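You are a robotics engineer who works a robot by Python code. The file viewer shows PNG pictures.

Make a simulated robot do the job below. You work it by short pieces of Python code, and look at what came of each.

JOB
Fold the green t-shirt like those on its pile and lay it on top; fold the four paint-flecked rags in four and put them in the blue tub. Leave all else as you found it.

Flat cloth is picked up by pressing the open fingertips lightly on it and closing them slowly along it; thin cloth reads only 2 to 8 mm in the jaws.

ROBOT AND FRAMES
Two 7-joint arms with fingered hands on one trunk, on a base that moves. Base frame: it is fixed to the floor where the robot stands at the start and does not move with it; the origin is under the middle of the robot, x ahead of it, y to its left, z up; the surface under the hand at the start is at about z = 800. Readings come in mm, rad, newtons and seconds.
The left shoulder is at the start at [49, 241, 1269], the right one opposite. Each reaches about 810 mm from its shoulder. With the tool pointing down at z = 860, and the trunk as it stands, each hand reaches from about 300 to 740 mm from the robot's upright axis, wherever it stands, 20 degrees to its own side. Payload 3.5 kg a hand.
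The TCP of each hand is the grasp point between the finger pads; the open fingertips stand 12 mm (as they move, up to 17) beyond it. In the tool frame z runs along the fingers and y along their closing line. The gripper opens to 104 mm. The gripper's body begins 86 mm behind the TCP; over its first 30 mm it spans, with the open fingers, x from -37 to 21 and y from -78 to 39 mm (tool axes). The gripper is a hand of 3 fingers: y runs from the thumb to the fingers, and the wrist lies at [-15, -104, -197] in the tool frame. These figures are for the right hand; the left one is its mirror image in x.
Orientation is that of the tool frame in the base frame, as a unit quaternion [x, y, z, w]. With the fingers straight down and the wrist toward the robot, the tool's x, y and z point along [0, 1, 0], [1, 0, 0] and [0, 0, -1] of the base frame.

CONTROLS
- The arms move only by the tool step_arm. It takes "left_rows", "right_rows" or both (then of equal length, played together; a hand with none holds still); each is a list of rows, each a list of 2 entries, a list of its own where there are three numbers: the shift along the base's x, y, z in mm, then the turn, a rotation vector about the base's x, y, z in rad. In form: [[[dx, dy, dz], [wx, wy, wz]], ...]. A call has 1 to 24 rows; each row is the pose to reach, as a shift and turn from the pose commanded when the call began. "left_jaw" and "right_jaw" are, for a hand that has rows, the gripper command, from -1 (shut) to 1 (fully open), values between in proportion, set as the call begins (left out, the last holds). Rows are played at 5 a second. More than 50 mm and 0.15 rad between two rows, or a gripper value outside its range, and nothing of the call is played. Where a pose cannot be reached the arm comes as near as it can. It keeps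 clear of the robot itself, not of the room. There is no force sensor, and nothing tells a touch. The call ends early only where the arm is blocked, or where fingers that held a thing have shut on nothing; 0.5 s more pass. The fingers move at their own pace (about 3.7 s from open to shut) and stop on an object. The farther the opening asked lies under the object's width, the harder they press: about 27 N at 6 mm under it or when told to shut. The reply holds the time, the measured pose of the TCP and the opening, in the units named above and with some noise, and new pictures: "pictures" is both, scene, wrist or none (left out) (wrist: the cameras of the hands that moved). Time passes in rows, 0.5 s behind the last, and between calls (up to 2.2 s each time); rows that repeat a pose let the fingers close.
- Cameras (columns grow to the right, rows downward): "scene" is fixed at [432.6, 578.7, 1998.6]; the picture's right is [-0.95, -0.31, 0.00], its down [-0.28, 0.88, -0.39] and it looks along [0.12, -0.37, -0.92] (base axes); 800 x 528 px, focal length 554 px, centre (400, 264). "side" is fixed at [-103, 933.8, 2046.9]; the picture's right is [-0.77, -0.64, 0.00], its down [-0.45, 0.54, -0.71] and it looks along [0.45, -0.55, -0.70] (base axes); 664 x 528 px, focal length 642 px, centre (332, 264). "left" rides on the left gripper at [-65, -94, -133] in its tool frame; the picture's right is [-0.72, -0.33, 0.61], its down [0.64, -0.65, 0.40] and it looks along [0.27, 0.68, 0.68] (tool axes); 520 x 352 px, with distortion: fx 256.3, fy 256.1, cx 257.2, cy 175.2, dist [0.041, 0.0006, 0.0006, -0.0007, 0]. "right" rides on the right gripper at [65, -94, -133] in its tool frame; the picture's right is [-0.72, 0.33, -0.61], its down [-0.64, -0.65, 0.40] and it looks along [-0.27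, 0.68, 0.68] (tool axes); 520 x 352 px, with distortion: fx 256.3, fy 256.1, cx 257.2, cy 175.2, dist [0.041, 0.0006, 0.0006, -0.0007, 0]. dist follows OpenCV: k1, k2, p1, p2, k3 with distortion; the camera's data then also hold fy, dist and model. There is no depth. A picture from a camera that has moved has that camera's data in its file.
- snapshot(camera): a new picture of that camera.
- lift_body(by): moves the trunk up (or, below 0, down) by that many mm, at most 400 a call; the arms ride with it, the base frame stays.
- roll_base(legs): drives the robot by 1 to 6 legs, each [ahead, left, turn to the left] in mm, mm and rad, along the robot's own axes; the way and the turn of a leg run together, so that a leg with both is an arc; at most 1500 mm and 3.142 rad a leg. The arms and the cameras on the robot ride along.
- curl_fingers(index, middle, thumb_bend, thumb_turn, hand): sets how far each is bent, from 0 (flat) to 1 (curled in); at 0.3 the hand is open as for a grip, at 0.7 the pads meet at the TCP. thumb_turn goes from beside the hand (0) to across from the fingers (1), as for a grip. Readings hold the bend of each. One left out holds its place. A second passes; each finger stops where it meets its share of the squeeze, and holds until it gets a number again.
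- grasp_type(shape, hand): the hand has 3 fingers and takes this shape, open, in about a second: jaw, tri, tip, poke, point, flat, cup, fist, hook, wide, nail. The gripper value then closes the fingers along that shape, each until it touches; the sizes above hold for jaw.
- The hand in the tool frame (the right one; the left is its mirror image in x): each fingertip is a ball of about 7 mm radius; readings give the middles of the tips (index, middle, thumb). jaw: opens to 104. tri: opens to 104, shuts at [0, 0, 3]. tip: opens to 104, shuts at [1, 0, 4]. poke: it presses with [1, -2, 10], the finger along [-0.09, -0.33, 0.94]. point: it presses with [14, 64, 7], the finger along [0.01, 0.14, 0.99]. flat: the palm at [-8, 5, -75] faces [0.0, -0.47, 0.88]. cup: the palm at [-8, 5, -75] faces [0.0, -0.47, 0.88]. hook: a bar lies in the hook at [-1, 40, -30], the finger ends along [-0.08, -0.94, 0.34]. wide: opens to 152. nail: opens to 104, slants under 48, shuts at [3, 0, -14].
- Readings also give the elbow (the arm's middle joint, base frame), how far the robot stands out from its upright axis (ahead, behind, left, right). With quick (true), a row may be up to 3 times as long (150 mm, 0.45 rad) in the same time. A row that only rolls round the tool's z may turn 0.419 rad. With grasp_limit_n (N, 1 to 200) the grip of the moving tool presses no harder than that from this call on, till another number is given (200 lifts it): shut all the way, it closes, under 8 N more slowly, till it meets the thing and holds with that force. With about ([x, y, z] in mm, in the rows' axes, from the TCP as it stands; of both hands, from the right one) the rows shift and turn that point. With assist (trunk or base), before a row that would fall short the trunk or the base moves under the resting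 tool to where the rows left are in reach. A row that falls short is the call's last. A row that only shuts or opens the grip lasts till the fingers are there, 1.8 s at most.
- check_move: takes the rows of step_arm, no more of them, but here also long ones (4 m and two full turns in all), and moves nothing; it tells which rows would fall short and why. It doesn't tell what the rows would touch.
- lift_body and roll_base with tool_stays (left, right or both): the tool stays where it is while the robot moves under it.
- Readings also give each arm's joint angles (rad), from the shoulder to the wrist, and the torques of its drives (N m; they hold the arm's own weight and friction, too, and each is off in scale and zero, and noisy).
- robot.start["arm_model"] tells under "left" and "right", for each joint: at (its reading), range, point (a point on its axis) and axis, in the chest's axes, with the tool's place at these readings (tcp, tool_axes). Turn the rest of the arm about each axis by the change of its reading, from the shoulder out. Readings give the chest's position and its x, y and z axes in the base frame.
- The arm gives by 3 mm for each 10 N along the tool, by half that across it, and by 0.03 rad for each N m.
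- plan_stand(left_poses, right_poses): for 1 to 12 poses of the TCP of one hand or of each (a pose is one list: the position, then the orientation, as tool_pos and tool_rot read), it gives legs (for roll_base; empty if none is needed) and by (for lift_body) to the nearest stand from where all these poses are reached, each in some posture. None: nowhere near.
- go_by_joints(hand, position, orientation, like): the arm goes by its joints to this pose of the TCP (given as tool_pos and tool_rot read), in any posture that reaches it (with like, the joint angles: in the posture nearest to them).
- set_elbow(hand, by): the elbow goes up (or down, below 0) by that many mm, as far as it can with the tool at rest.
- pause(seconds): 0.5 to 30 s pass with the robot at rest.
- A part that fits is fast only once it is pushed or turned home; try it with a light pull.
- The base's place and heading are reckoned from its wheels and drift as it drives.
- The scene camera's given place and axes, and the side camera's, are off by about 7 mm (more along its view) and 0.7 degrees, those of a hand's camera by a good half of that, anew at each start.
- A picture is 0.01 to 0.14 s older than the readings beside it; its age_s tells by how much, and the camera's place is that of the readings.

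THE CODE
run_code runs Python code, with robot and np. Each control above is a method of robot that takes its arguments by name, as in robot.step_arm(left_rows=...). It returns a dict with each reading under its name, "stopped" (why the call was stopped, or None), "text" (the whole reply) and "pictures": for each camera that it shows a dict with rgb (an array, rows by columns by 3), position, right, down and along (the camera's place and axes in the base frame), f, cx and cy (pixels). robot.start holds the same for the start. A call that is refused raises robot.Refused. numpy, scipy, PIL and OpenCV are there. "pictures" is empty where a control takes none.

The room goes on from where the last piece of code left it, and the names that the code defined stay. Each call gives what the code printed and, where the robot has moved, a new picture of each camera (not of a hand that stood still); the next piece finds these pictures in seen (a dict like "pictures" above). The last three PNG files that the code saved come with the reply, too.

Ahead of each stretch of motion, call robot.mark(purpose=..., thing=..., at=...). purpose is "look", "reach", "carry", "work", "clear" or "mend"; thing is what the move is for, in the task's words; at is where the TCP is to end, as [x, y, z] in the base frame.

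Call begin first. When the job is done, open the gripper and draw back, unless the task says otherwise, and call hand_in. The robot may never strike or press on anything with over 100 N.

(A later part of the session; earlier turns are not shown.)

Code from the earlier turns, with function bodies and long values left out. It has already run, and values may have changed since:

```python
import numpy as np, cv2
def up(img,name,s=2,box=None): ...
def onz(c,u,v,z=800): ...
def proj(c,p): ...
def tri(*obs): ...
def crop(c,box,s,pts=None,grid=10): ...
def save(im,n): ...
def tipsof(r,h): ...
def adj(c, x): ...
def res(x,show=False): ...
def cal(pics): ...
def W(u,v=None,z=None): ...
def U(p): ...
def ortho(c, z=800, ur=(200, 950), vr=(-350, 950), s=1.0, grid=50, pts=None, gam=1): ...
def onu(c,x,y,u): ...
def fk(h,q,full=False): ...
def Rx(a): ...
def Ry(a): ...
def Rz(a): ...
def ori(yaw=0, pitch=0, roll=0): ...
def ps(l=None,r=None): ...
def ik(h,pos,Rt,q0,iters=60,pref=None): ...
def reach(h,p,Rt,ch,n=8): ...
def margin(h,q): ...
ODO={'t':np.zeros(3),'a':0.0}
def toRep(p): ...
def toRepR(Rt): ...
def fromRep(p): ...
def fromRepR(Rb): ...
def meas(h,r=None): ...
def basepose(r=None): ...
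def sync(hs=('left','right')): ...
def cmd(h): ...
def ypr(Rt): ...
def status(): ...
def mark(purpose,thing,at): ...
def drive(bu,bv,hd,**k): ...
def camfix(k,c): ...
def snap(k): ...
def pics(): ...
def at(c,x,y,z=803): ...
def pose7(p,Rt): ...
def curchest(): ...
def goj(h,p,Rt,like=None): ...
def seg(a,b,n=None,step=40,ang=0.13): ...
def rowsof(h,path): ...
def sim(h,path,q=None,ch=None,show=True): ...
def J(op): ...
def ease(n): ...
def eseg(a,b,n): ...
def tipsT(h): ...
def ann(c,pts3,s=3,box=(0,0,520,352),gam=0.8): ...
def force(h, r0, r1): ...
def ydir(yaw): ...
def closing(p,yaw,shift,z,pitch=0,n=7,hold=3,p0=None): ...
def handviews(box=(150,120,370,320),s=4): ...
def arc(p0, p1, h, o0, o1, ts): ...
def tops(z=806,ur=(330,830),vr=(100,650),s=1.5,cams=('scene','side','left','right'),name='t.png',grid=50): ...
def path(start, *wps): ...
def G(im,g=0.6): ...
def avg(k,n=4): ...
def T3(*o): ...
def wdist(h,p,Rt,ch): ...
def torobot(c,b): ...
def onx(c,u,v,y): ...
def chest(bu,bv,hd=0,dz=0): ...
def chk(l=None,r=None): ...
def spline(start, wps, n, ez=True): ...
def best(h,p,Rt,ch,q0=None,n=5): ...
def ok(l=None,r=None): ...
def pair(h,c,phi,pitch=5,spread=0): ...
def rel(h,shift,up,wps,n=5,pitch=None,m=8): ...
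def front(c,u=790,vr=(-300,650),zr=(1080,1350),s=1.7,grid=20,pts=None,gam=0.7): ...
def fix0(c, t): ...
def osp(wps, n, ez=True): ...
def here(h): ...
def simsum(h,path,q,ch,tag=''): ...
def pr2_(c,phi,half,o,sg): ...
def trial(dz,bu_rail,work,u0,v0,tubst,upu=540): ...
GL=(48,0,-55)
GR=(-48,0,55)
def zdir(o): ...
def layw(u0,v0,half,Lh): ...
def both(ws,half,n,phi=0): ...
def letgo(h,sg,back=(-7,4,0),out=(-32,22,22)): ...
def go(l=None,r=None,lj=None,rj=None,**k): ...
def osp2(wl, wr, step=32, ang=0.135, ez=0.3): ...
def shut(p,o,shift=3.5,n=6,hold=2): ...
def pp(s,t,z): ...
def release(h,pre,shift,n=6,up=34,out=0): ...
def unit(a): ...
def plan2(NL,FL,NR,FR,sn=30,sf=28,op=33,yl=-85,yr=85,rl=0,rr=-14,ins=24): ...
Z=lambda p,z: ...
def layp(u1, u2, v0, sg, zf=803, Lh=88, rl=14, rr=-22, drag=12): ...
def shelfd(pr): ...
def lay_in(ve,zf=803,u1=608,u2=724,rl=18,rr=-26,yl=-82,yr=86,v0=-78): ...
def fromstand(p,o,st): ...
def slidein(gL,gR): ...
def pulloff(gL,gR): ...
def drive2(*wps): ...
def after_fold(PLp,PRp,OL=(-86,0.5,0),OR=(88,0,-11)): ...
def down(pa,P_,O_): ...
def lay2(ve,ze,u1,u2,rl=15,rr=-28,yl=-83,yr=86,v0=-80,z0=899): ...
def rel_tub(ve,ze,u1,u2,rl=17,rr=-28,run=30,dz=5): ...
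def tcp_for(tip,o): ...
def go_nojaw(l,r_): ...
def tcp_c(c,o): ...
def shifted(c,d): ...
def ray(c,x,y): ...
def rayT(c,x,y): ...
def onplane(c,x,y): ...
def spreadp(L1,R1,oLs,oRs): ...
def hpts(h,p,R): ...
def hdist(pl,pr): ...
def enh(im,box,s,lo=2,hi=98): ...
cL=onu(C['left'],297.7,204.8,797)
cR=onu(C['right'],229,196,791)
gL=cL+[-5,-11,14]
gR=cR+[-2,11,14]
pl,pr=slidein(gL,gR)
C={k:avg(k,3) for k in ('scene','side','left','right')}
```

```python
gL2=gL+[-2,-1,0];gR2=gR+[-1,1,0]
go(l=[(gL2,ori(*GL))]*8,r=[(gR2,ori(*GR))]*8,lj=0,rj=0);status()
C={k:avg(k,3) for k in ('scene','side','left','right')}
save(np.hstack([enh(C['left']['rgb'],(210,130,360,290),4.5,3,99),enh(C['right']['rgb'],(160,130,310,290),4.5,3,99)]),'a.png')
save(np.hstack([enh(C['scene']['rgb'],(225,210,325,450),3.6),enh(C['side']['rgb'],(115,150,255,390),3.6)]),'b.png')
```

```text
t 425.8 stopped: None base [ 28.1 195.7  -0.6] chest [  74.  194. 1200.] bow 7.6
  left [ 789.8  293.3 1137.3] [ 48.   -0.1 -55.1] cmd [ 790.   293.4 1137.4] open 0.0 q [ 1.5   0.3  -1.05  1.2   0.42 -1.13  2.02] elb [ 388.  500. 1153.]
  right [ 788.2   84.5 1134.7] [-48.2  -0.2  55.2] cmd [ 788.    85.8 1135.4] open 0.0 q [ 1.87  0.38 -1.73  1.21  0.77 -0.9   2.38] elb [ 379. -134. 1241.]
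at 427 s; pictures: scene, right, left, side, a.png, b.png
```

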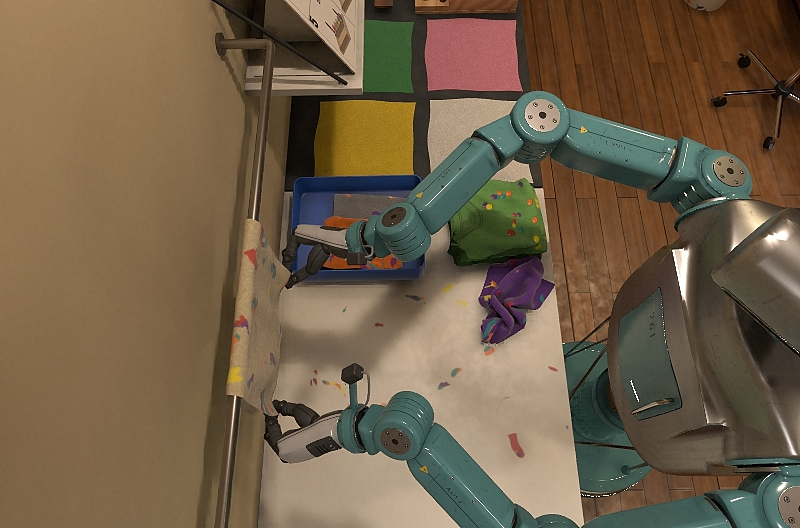

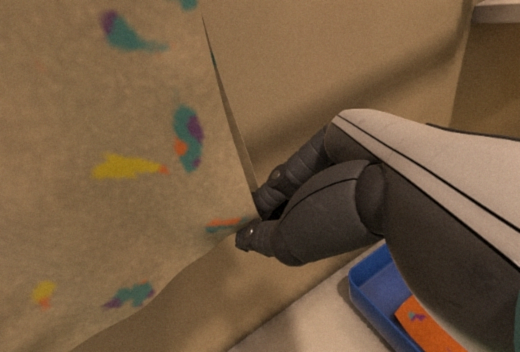

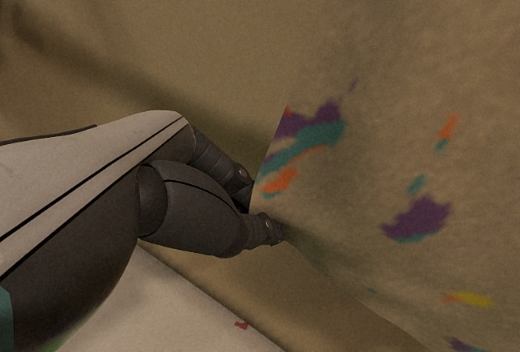

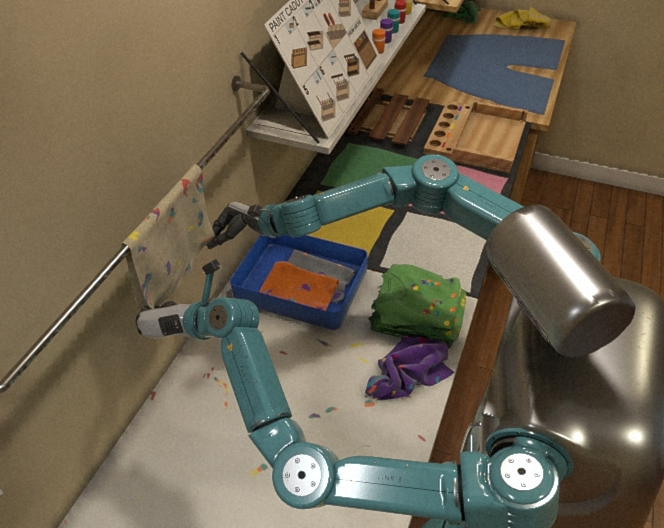

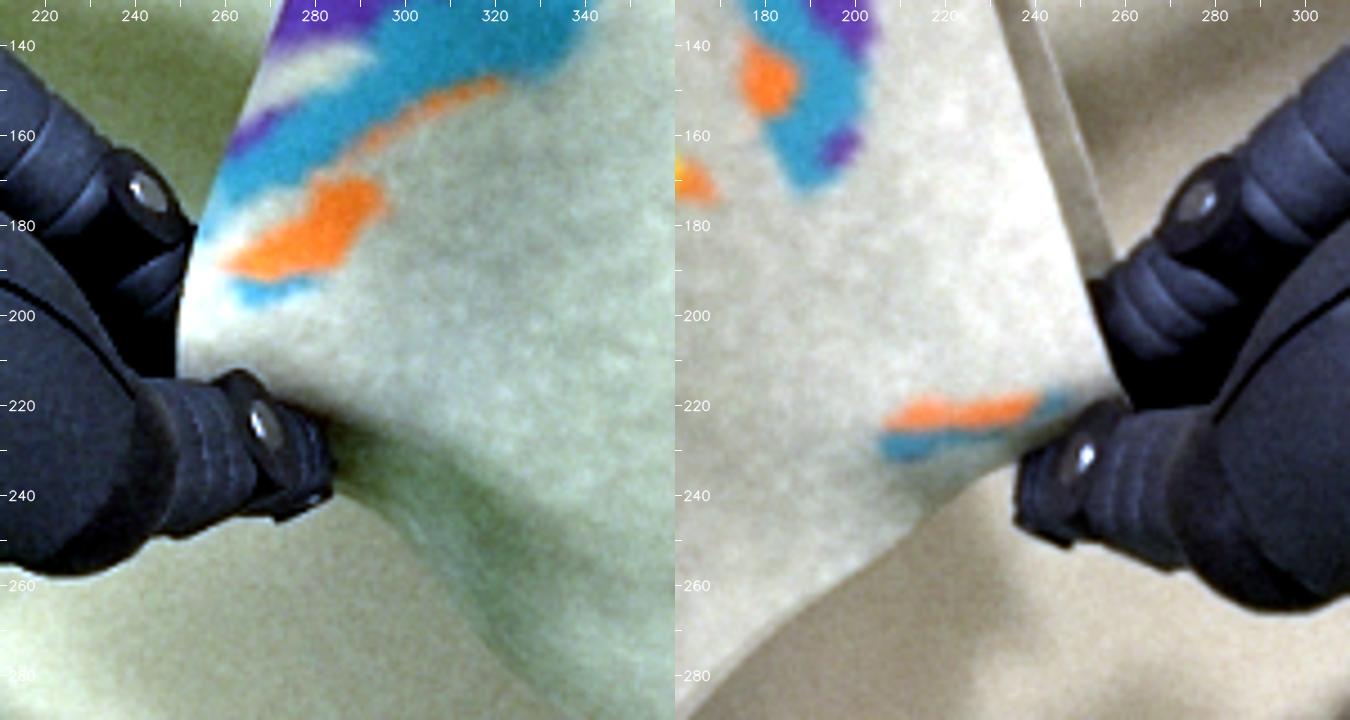

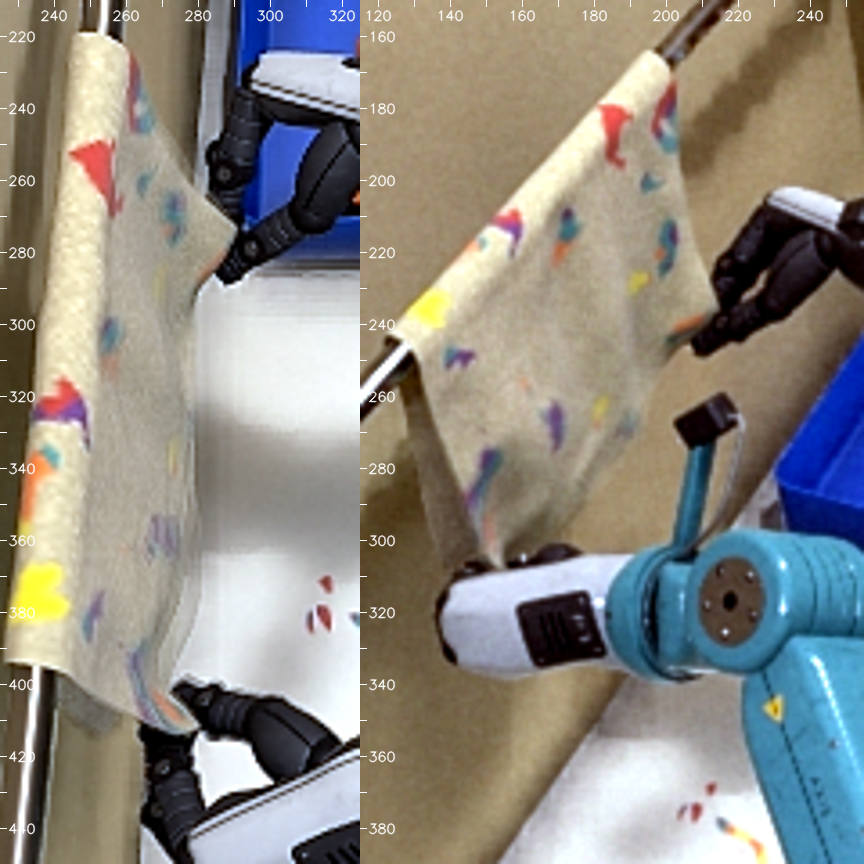

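```python
pl,pr=pulloff(gL2,gR2)
if ok(l=pl,r=pr):
    mark('carry','cream rag off the rail',pr[-1][0])
    go(l=pl,r=pr);status()
```

```text
t 430.8 stopped: None base [ 28.1 195.8  -0.6] chest [  74.  194. 1200.] bow 7.6
  left [ 544.9  296.  1240. ] [ 40.1  -7.7 -52. ] cmd [ 545.   295.4 1240. ] open 0.0 q [ 1.65  0.63 -0.86  2.14  0.94 -1.8   2.27] elb [ 354.  593. 1201.]
  right [ 545.5   82.9 1239.3] [-40.1  -7.8  52. ] cmd [ 545.    83.8 1240. ] open 0.0 q [ 2.23  0.82 -1.56  2.14  1.19 -1.33  2.48] elb [ 287. -248. 1311.]
at 431 s; pictures: scene, right, left, side
```

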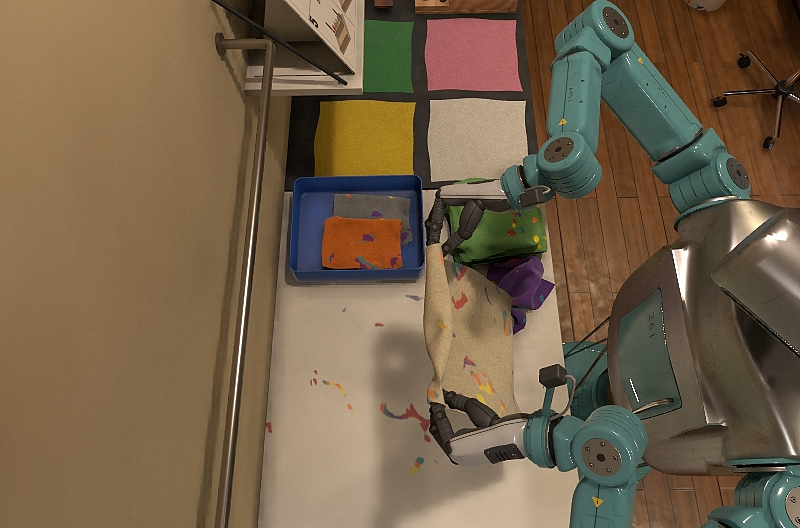

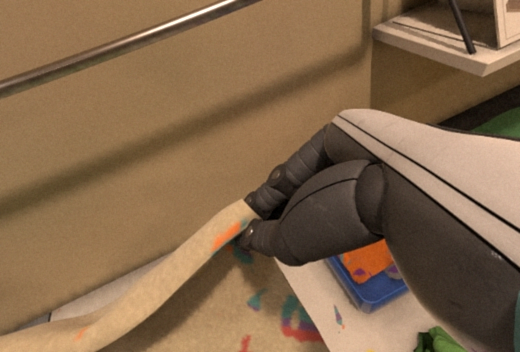

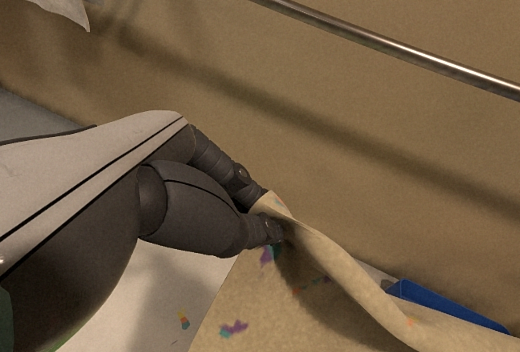

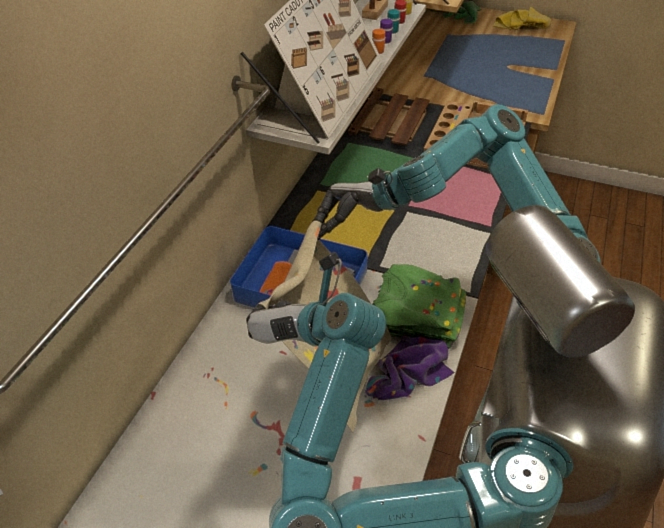

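```python
def tip(o,a): return tuple(ypr(Ry(a)@ori(*o)))
print([np.round(tip(o,a)) for o,a in (((38,-20,-33),8),((42,-25,-30),20),((45,-28,-28),32))])
def both2(ws,half,n,phi=0,start=None):
    out=[]
    for h,sg in (('left',1),('right',-1)):
        st=here(h) if start is None else start[h]
        out.append(osp([st]+[pr2_(c,phi,half,o,sg) for c,o in ws],n))
    return out
def tipo(o,a):
    y,p,r=tip((o[0],o[1],-o[2]),a);return (y,p,-r)
v0=245;half=108
ws,_=layw(482,v0,half,314)
A=both2(ws,half,30)
st={h:(a[-1][0],tuple(ypr(a[-1][1]))) for h,a in zip(('left','right'),A)}
fw=[([600,v0,915],tipo((38,-20,33),6)),([545,v0,864],tipo((42,-25,30),18)),([505,v0,826],tipo((45,-28,28),30))]
B=both2(fw,half,13,0,st)
for h,a,b in zip(('left','right'),A,B):
    q=simsum(h,a,None,curchest());q=simsum(h,b,q,curchest())
    P_,O_=((np.array([500,v0,811.]),(-88,0.5,0)) if h=='left' else (np.array([615,v0,811.]),(88,0,-11)))
    sg=1 if h=='left' else -1
    p,o=b[-1][0],tuple(ypr(b[-1][1]));p2=p+[-3,sg*34,16];mid=np.array([(p[0]+P_[0])/2,p[1]+sg*22,888])
    c=osp([(p,o),(p2,o),(p2+[3,sg*4,32],(o[0]-sg*22,o[1]*0.7,o[2])),(mid,(-sg*15,-5,0)),([P_[0]-4,P_[1]+sg*45,880],(O_[0]+sg*22,0,O_[2]*0.7)),(Z(P_,864),O_),(P_,O_),(Z(P_,935),O_)],40)
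    simsum(h,c,q,curchest())
print(fw)
```

```text
[array([ 40., -26., -28.]), array([ 51., -39., -13.]), array([ 66., -47.,   5.])]
 left err 0 margin 0.11 at 11 / 30 [ 1.36  0.92 -0.73  2.4   1.21 -1.76  2.3 ] end [ 1.17  0.65 -1.03  1.58  0.78 -1.2   1.73] elbow zmin [ 324.  596. 1079.]
 left err 0 margin 0.43 at 12 / 13 [ 1.04  0.62 -1.08  1.5   1.2  -1.58  1.83] end [ 1.04  0.62 -1.08  1.5   1.2  -1.58  1.83] elbow zmin [ 309.  589. 1047.]
 left err 0 margin 0.3 at 7 / 40 [ 1.17  0.69 -1.14  1.66  1.11 -1.71  1.6 ] end [ 1.4   0.6  -1.37  1.68  1.65 -1.05 -0.56] elbow zmin [ 303.  601. 1052.]
 right err 0 margin 0.2 at 11 / 30 [ 2.13  0.7  -1.61  2.31  1.28 -1.38  2.75] end [ 1.73  0.42 -1.87  1.49  1.   -0.91  2.25] elbow zmin [ 379. -146. 1196.]
 right err 0 margin 0.7 at 3 / 13 [ 1.71  0.47 -1.87  1.62  1.14 -0.99  2.28] end [ 1.53  0.4  -1.85  1.41  1.62 -1.16  2.07] elbow zmin [ 375. -138. 1140.]
 right err 0 margin 0.4 at 33 / 40 [ 1.39 -0.   -1.71  0.72  1.96 -0.71 -1.14] end [ 1.65  0.12 -1.73  1.02  1.95 -0.8  -0.86] elbow zmin [ 378.  -19. 1100.]
[([600, 245, 915], (np.float64(39.54554368095811), np.float64(-24.679915711126164), np.float64(28.938709217265206))), ([545, 245, 864], (np.float64(49.93932950514419), np.float64(-37.594010826360886), np.float64(14.872953687309954))), ([505, 245, 826], (np.float64(63.8928331816568), np.float64(-45.950831662724035), np.float64(-2.564526136002549)))]
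at 431 s; pictures: none, as the robot has not moved
```

```python
half=109;v0=243;u0=500
A=both2([([520,215,1200],(40,-13,48)),([u0-10,v0,1146],(40,-20,42))],half,11)
for h,a in zip(('left','right'),A): simsum(h,a,None,curchest())
C={k:snap(k) for k in ('scene','side','left','right')}
save(np.vstack([cv2.resize(G(C[k]['rgb'],0.8),None,fx=1.5,fy=1.5,interpolation=cv2.INTER_CUBIC) for k in ('left','right')]),'a.png')
save(np.hstack([crop(G(C['scene']['rgb'],0.8),(380,200,560,460),3),crop(G(C['side']['rgb'],0.8),(230,180,410,440),3)]),'b.png')
```

```text
left err 0 margin 0.2 at 10 / 11 [ 1.41  0.89 -0.75  2.31  1.2  -1.75  2.26] end [ 1.41  0.89 -0.75  2.31  1.2  -1.75  2.26] elbow zmin [ 299.  656. 1158.]
 right err 0 margin 0.28 at 10 / 11 [ 2.13  0.7  -1.6   2.23  1.3  -1.36  2.66] end [ 2.13  0.7  -1.6   2.23  1.3  -1.36  2.66] elbow zmin [ 319. -220. 1299.]
at 434 s; pictures: a.png, b.png
```

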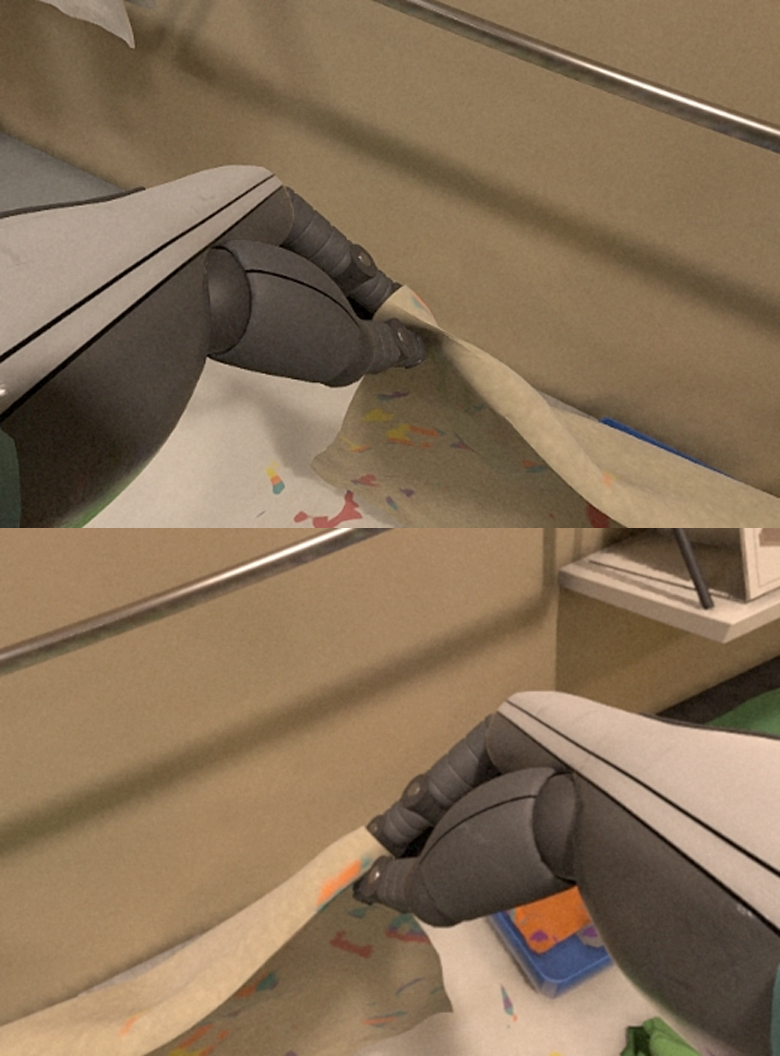

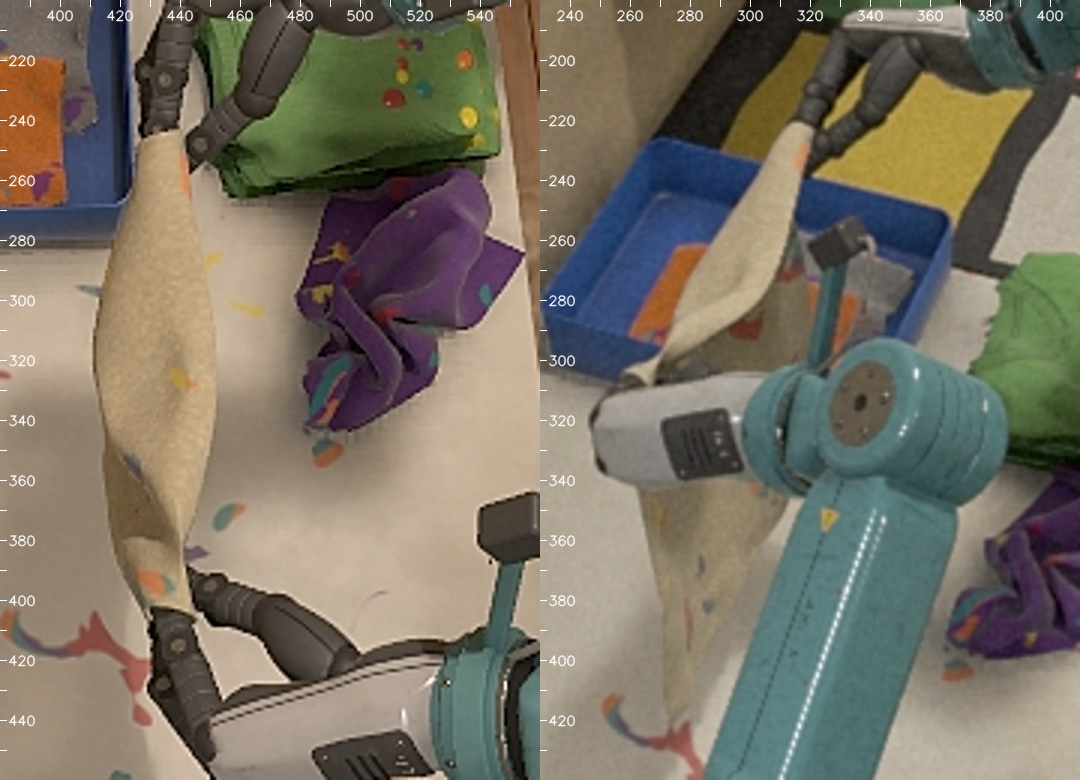

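```python
C={k:avg(k,4) for k in ('scene','side','left','right')}
save(np.hstack([enh(C['left']['rgb'],(180,250,330,352),4.5),enh(C['right']['rgb'],(180,250,330,352),4.5)]),'a.png')
print(T3((C['left'],208,309),(C['side'],275,421)))
print([onu(C['right'],302,323,u) for u in (550,560,570)])
```

```text
(array([555.4, 319.7, 933.6]), [14.2, 14.2])
[array([550.  ,  75.75, 942.03]), array([560.  ,  75.23, 900.44]), array([570.  ,  74.7 , 858.84])]
at 436 s; pictures: a.png
```

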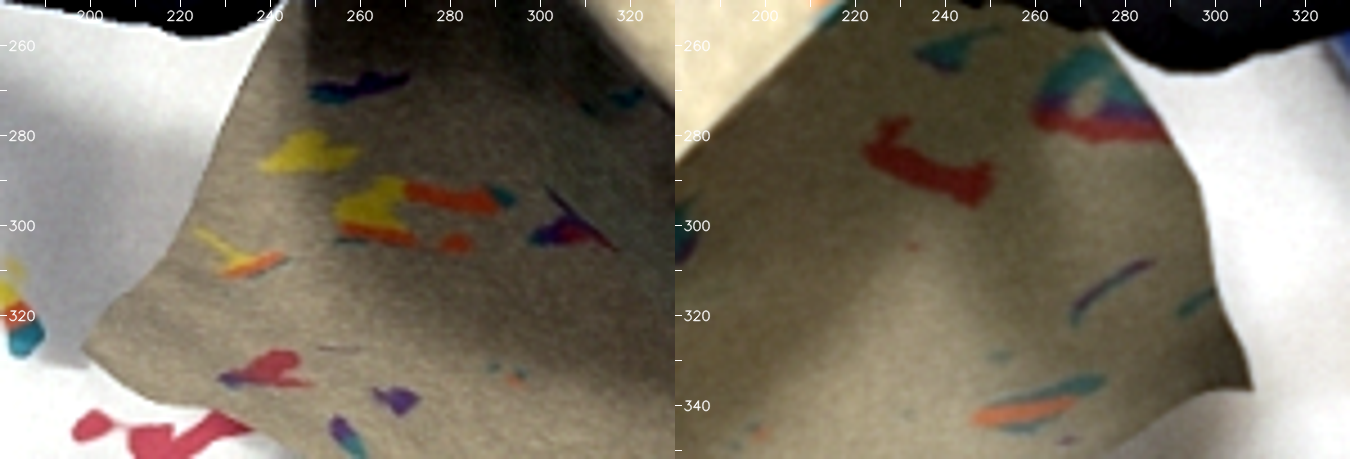

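```python
half=108;v0=243;u0=500
ws,_=layw(u0,v0,half,316)
ws=[([515,222,1198],(40,-13,48))]+ws
A=both2(ws,half,31)
for h,a in zip(('left','right'),A): simsum(h,a,None,curchest())
if ok(l=A[0],r=A[1]):
    mark('work','cream rag, lay down for first fold',A[1][-1][0])
    go(l=A[0],r=A[1]);status()
C=tops(803,(420,780),(40,460),1.6)
```

```text
left err 0 margin 0.18 at 11 / 31 [ 1.38  0.9  -0.76  2.33  1.18 -1.74  2.26] end [ 1.21  0.61 -1.05  1.49  0.8  -1.17  1.69] elbow zmin [ 334.  585. 1085.]
 right err 0 margin 0.26 at 11 / 31 [ 2.11  0.7  -1.61  2.25  1.28 -1.36  2.68] end [ 1.71  0.39 -1.85  1.39  1.04 -0.88  2.17] elbow zmin [ 381. -138. 1192.]
t 443.7 stopped: None base [ 28.1 195.8  -0.6] chest [  74.  195. 1200.] bow 7.6
  left [678.1 351.6 945.8] [ 36.2 -15.2 -34.8] cmd [678. 351. 946.] open 0.0 q [ 1.23  0.61 -1.08  1.48  0.81 -1.16  1.71] elb [ 334.  585. 1090.]
  right [677.7 134.7 945.5] [-36.1 -15.   35.1] cmd [678. 135. 946.] open 0.0 q [ 1.72  0.39 -1.87  1.39  1.04 -0.87  2.18] elb [ 381. -138. 1195.]
at 444 s; pictures: scene, right, left, side, t.png
```

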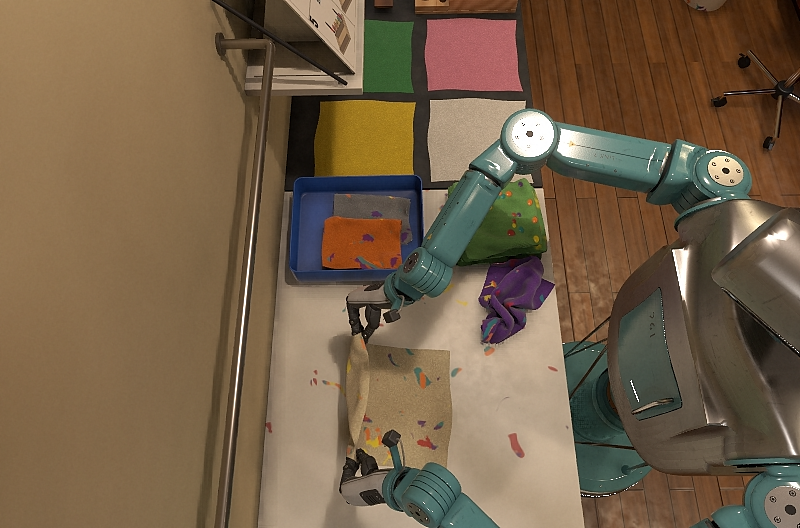

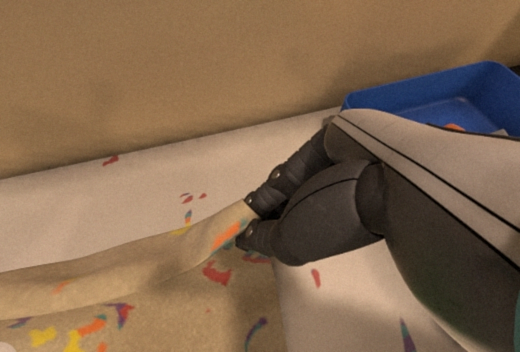

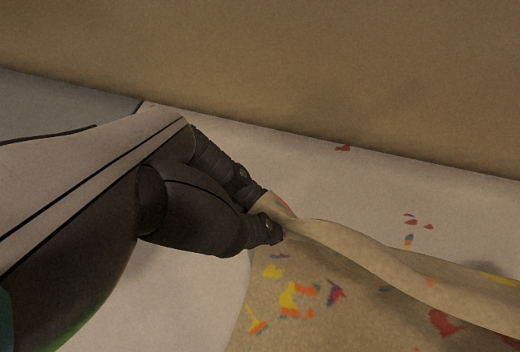

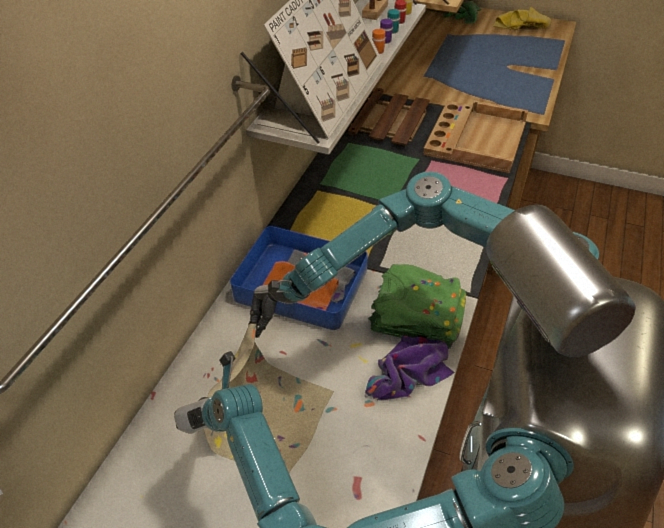

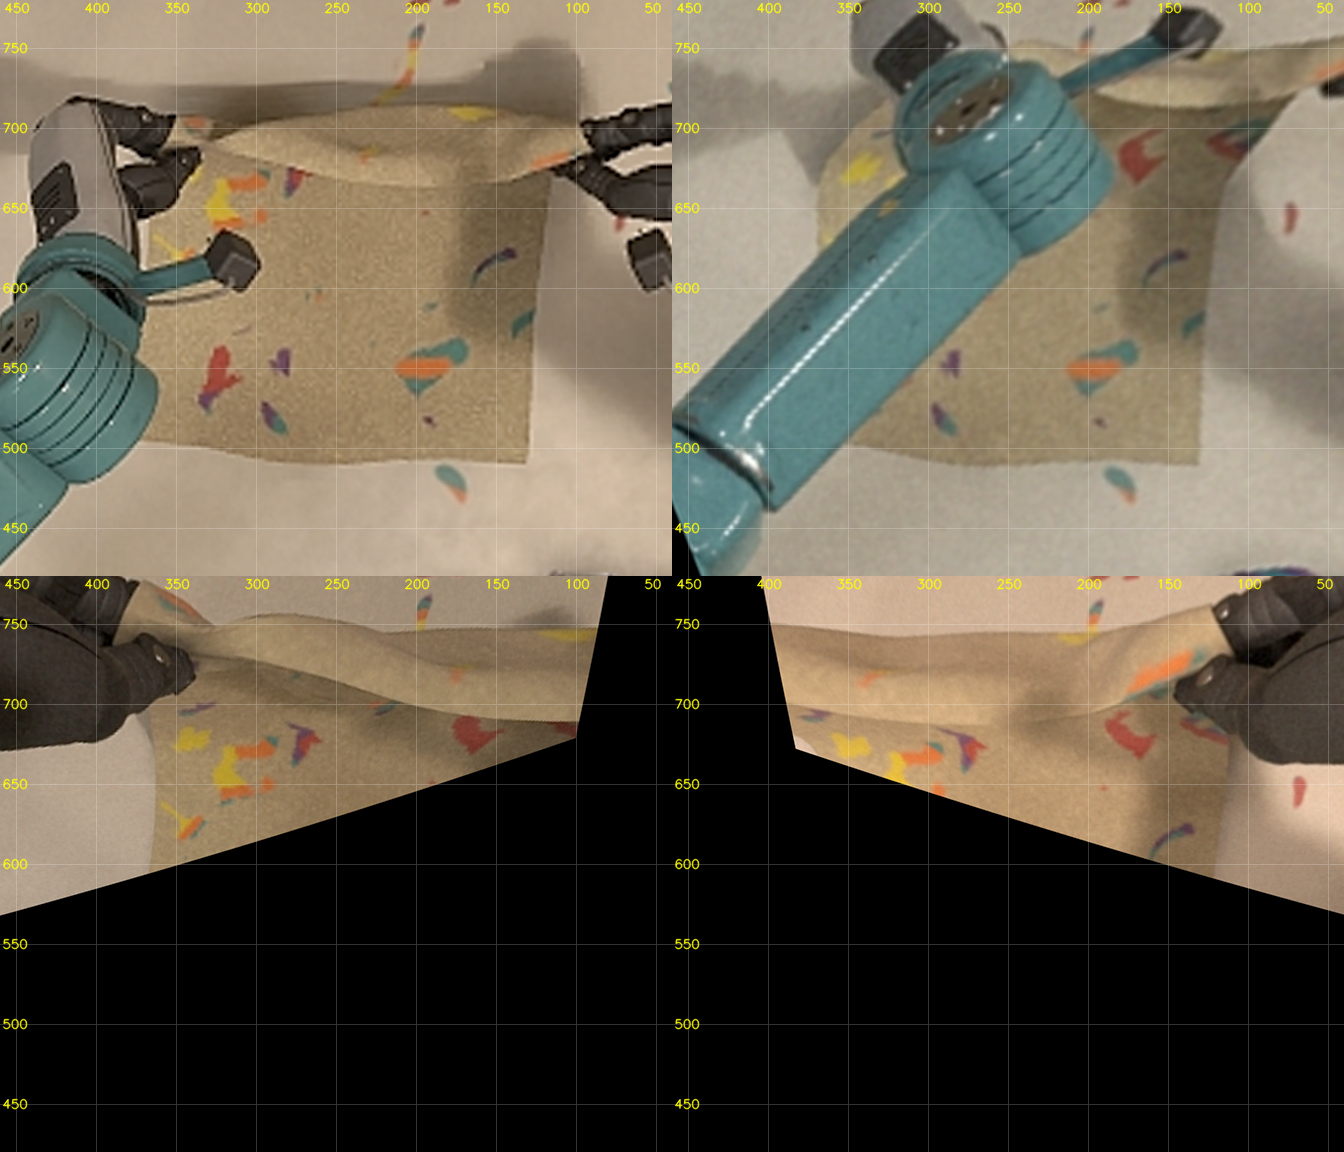

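```python
fw=[([622,241,915],tipo((38,-20,33),7)),([568,242,864],tipo((42,-25,30),18)),([530,243.5,827],tipo((45,-28,28),28))]
B=both2(fw,108.5,14,-4)
for h,a in zip(('left','right'),B): simsum(h,a,None,curchest());print(hpts(h,*a[-1])[:,2].round())
if ok(l=B[0],r=B[1]):
    mark('work','cream rag, first fold',B[1][-1][0])
    go(l=B[0],r=B[1]);status()
C=tops(808,(450,750),(60,420),1.9)
```

```text
left err 0 margin 0.48 at 13 / 14 [ 1.12  0.56 -1.14  1.34  1.22 -1.53  1.69] end [ 1.12  0.56 -1.14  1.34  1.22 -1.53  1.69] elbow zmin [ 328.  571. 1060.]
[ 827.  809.  852.  830.  898.  905.  968. 1040.  987.]
 right err 0 margin 0.7 at 0 / 14 [ 1.72  0.4  -1.87  1.42  1.06 -0.9   2.2 ] end [ 1.53  0.39 -1.83  1.38  1.59 -1.14  2.13] elbow zmin [ 375. -138. 1139.]
[ 827.  809.  852.  830.  898.  905.  968. 1040.  987.]
t 447.2 stopped: None base [ 28.1 195.8  -0.6] chest [  75.  194. 1199.] bow 7.7
  left [537.4 351.9 827.1] [ 58.1 -45.    0. ] cmd [537.6 351.7 827. ] open 0.0 q [ 1.13  0.56 -1.14  1.35  1.22 -1.53  1.7 ] elb [ 328.  573. 1059.]
  right [522.  134.5 826.4] [-66.2 -44.8   0.2] cmd [522.4 135.3 827. ] open 0.0 q [ 1.53  0.4  -1.83  1.4   1.58 -1.14  2.14] elb [ 375. -140. 1139.]
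at 447 s; pictures: scene, right, left, side, t.png
```

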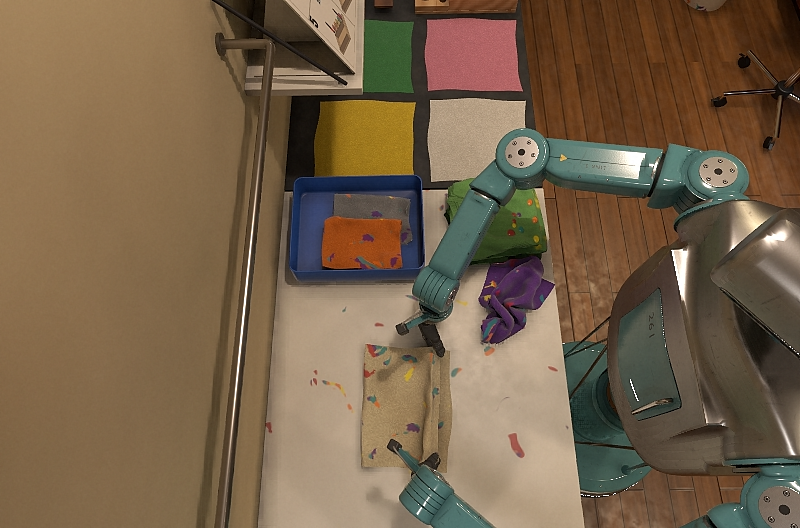

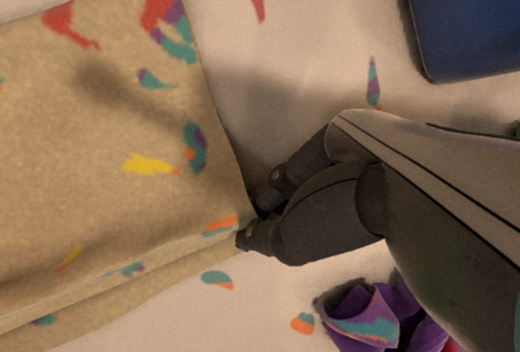

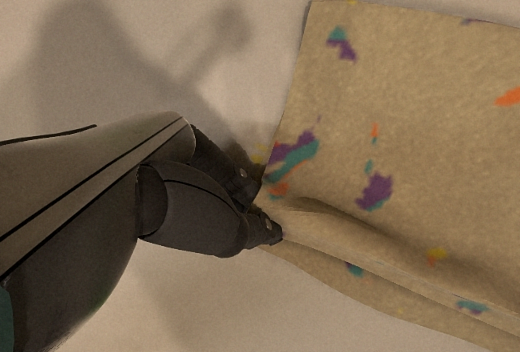

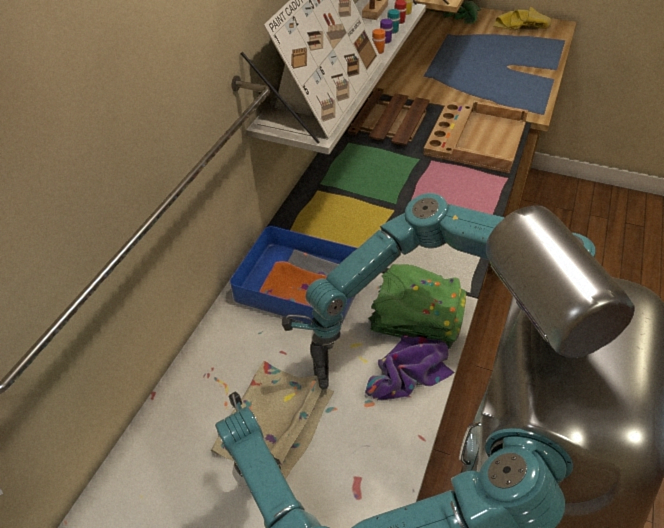

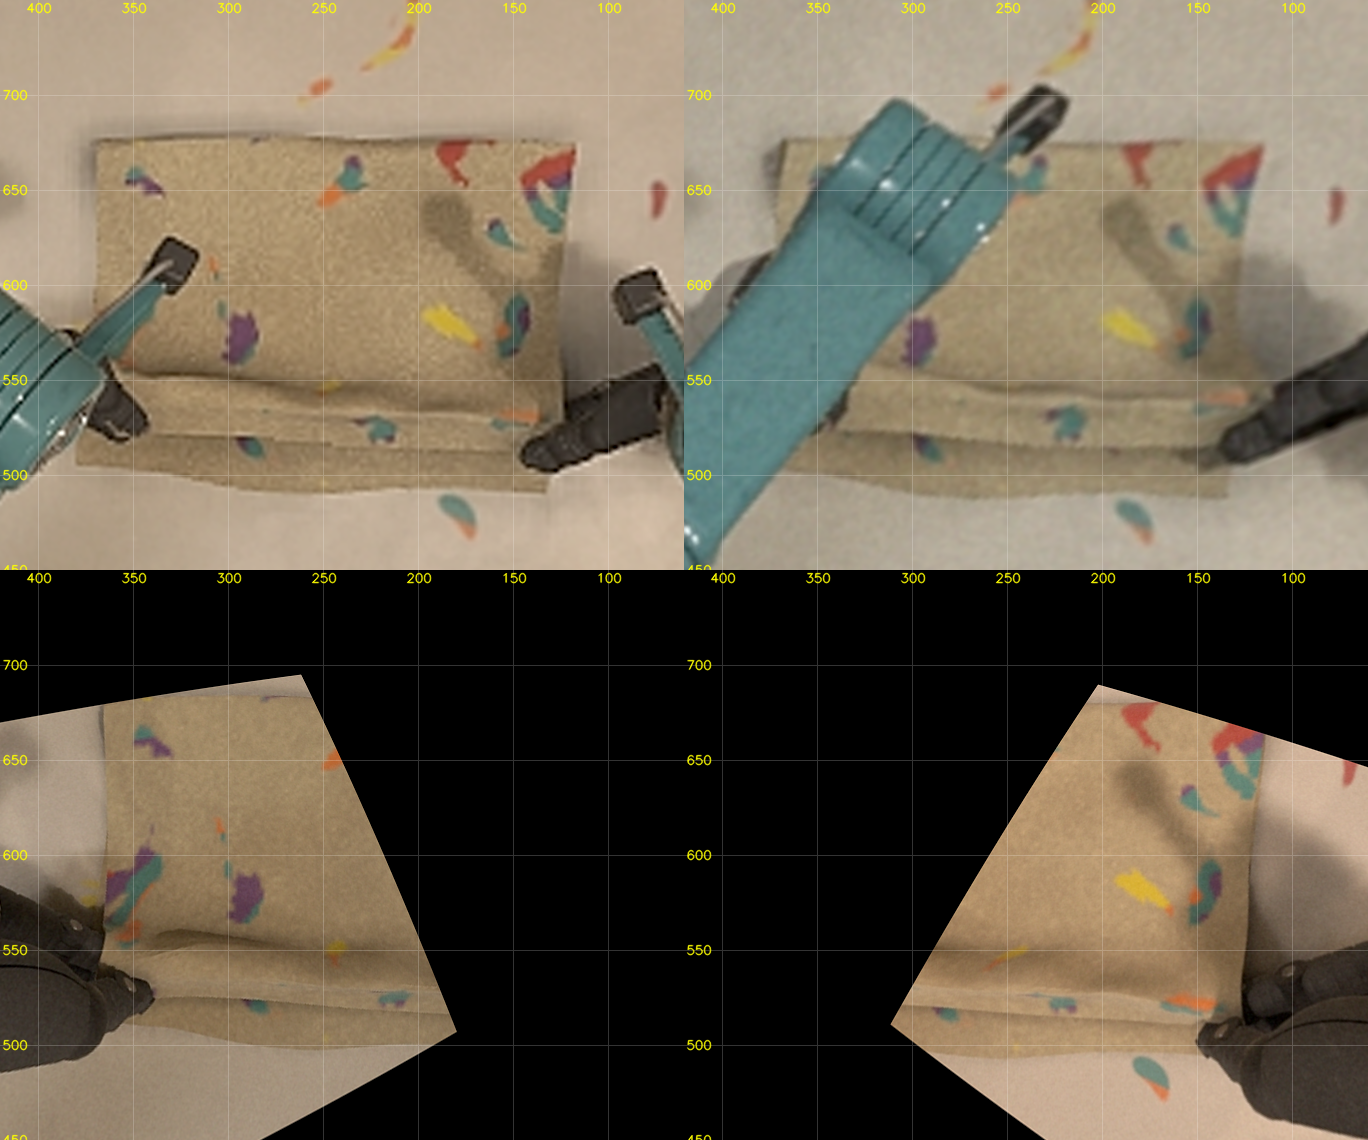

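```python
B=both2([([520,244,832],tipo((45,-28,28),32)),([512,244.8,827],tipo((45,-28,28),33))],108.5,5,-4)
if ok(l=B[0],r=B[1]):
    go(l=B[0],r=B[1]);status()
C=tops(808,(450,750),(60,420),1.9)
```

```text
t 448.8 stopped: None base [ 28.1 195.8  -0.6] chest [  74.  195. 1199.] bow 7.7
  left [519.4 353.3 826.6] [ 63.1 -47.3   6.8] cmd [519.6 353.  827. ] open 0.0 q [ 1.12  0.56 -1.14  1.33  1.27 -1.6   1.7 ] elb [ 328.  571. 1058.]
  right [504.7 135.4 826.7] [-70.8 -47.1  -6.4] cmd [504.4 136.6 827. ] open 0.0 q [ 1.51  0.4  -1.81  1.38  1.65 -1.2   2.11] elb [ 375. -140. 1134.]
at 449 s; pictures: scene, right, left, side, t.png
```

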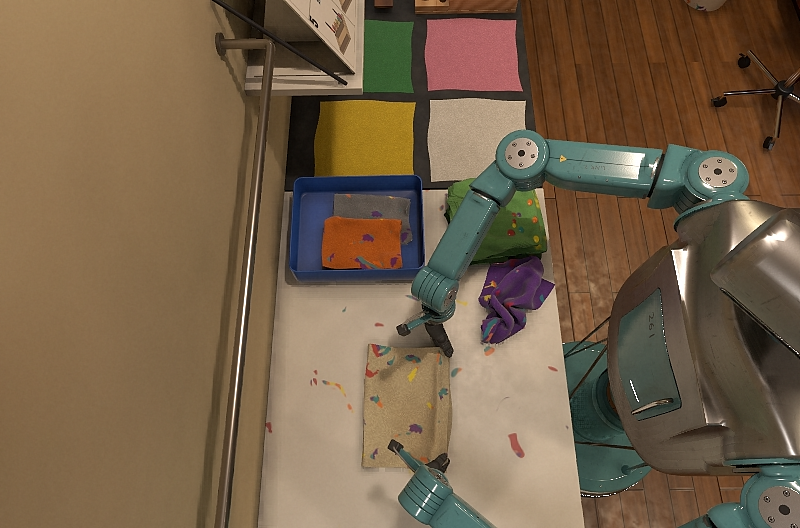

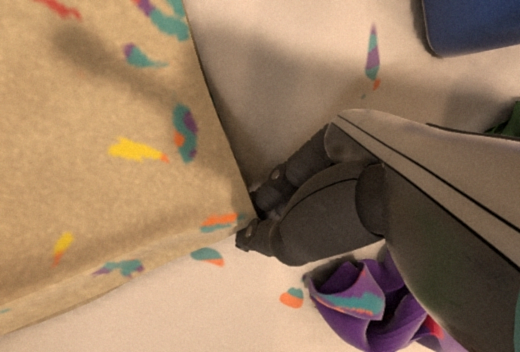

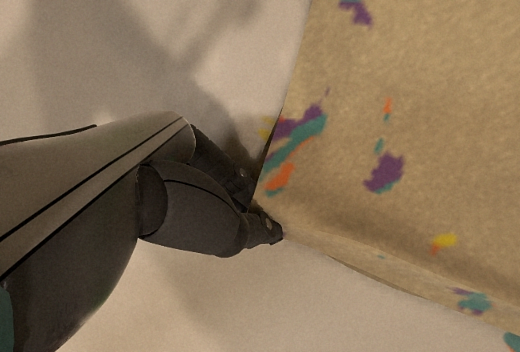

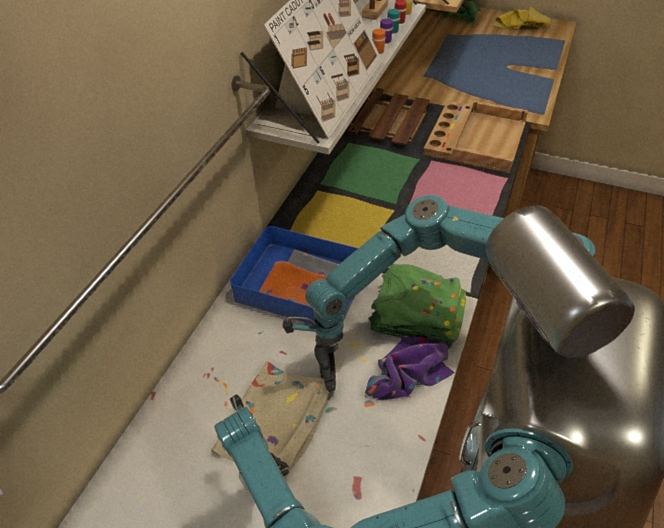

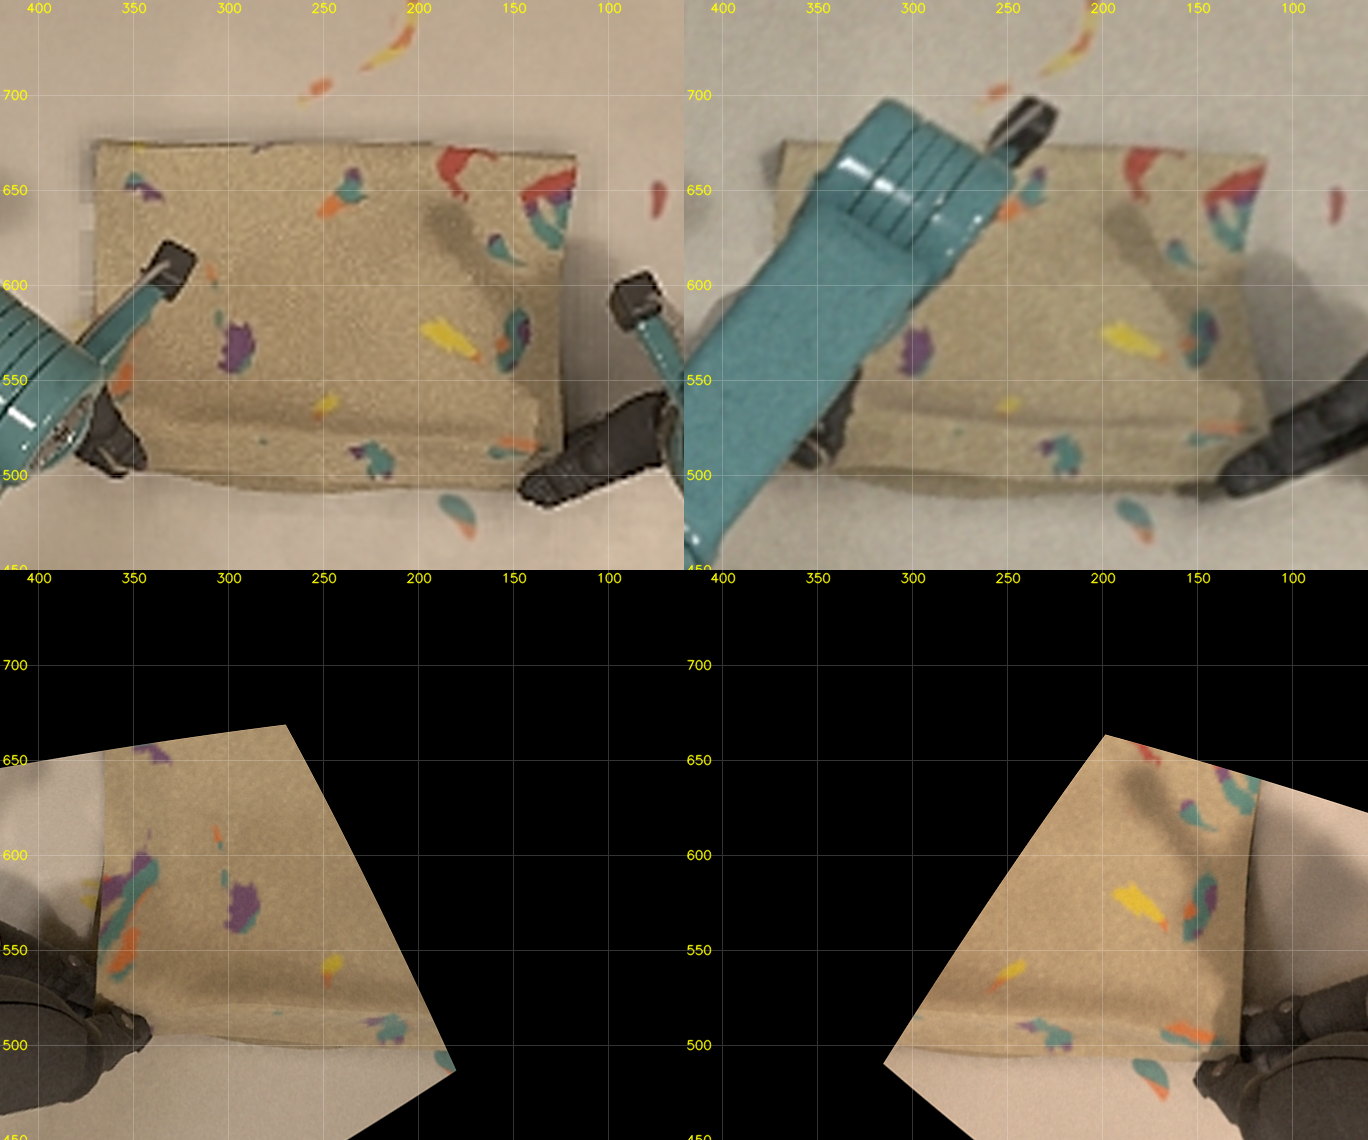

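```python
PL=np.array([524,249.5,811.]);PR=np.array([640,242,811.]);OL=(-91,0.5,0);OR=(86,0,-11)
a,(bl,br)=after_fold(PL,PR,OL,OR)
print(len(bl),hdist(bl,br))
simsum('left',a['left']+bl,None,curchest());simsum('right',a['right']+br+[(PR,ori(*OR))],None,curchest())
if ok(l=a['left']+bl,r=a['right']+br):
    mark('clear','cream rag, first fold done',a['right'][-1][0])
    go(l=a['left'],r=a['right'],lj=22,rj=22)
    mark('reach','cream rag, middle line for second fold',Z(PR,864))
    go(l=bl,r=br,lj=62,rj=62);status()
C=tops(806,(450,750),(60,420),1.9)
```

```text
22 [239, 207, 178, 153, 133, 120, 114, 116, 125, 140, 159, 180, 199, 200, 174, 150, 130, 118, 112, 104, 98, 87]
 left err 0 margin 0.29 at 8 / 28 [ 1.24  0.63 -1.21  1.51  1.16 -1.72  1.51] end [ 1.31  0.52 -1.42  1.45  1.7  -0.99 -0.83] elbow zmin [ 328.  573. 1059.]
 right err 0 margin 0.25 at 28 / 29 [ 1.36 -0.15 -1.6   0.37  2.   -0.81 -1.33] end [ 1.36 -0.15 -1.6   0.37  2.   -0.81 -1.33] elbow zmin [ 369.   26. 1096.]
t 458.3 stopped: None base [ 28.1 195.7  -0.6] chest [  74.  194. 1201.] bow 7.6
  left [523.9 249.2 864.4] [-91.1   0.4  -0.2] cmd [524.  249.5 864. ] open 63.8 q [ 1.3   0.52 -1.41  1.44  1.7  -1.   -0.83] elb [ 352.  558. 1094.]
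  right [639.7 240.8 863.6] [ 86.    0.2 -10.8] cmd [640. 242. 864.] open 61.5 q [ 1.46 -0.02 -1.62  0.67  1.92 -0.82 -1.1 ] elb [ 385.  -15. 1123.]
at 458 s; pictures: scene, right, left, side, t.png
```

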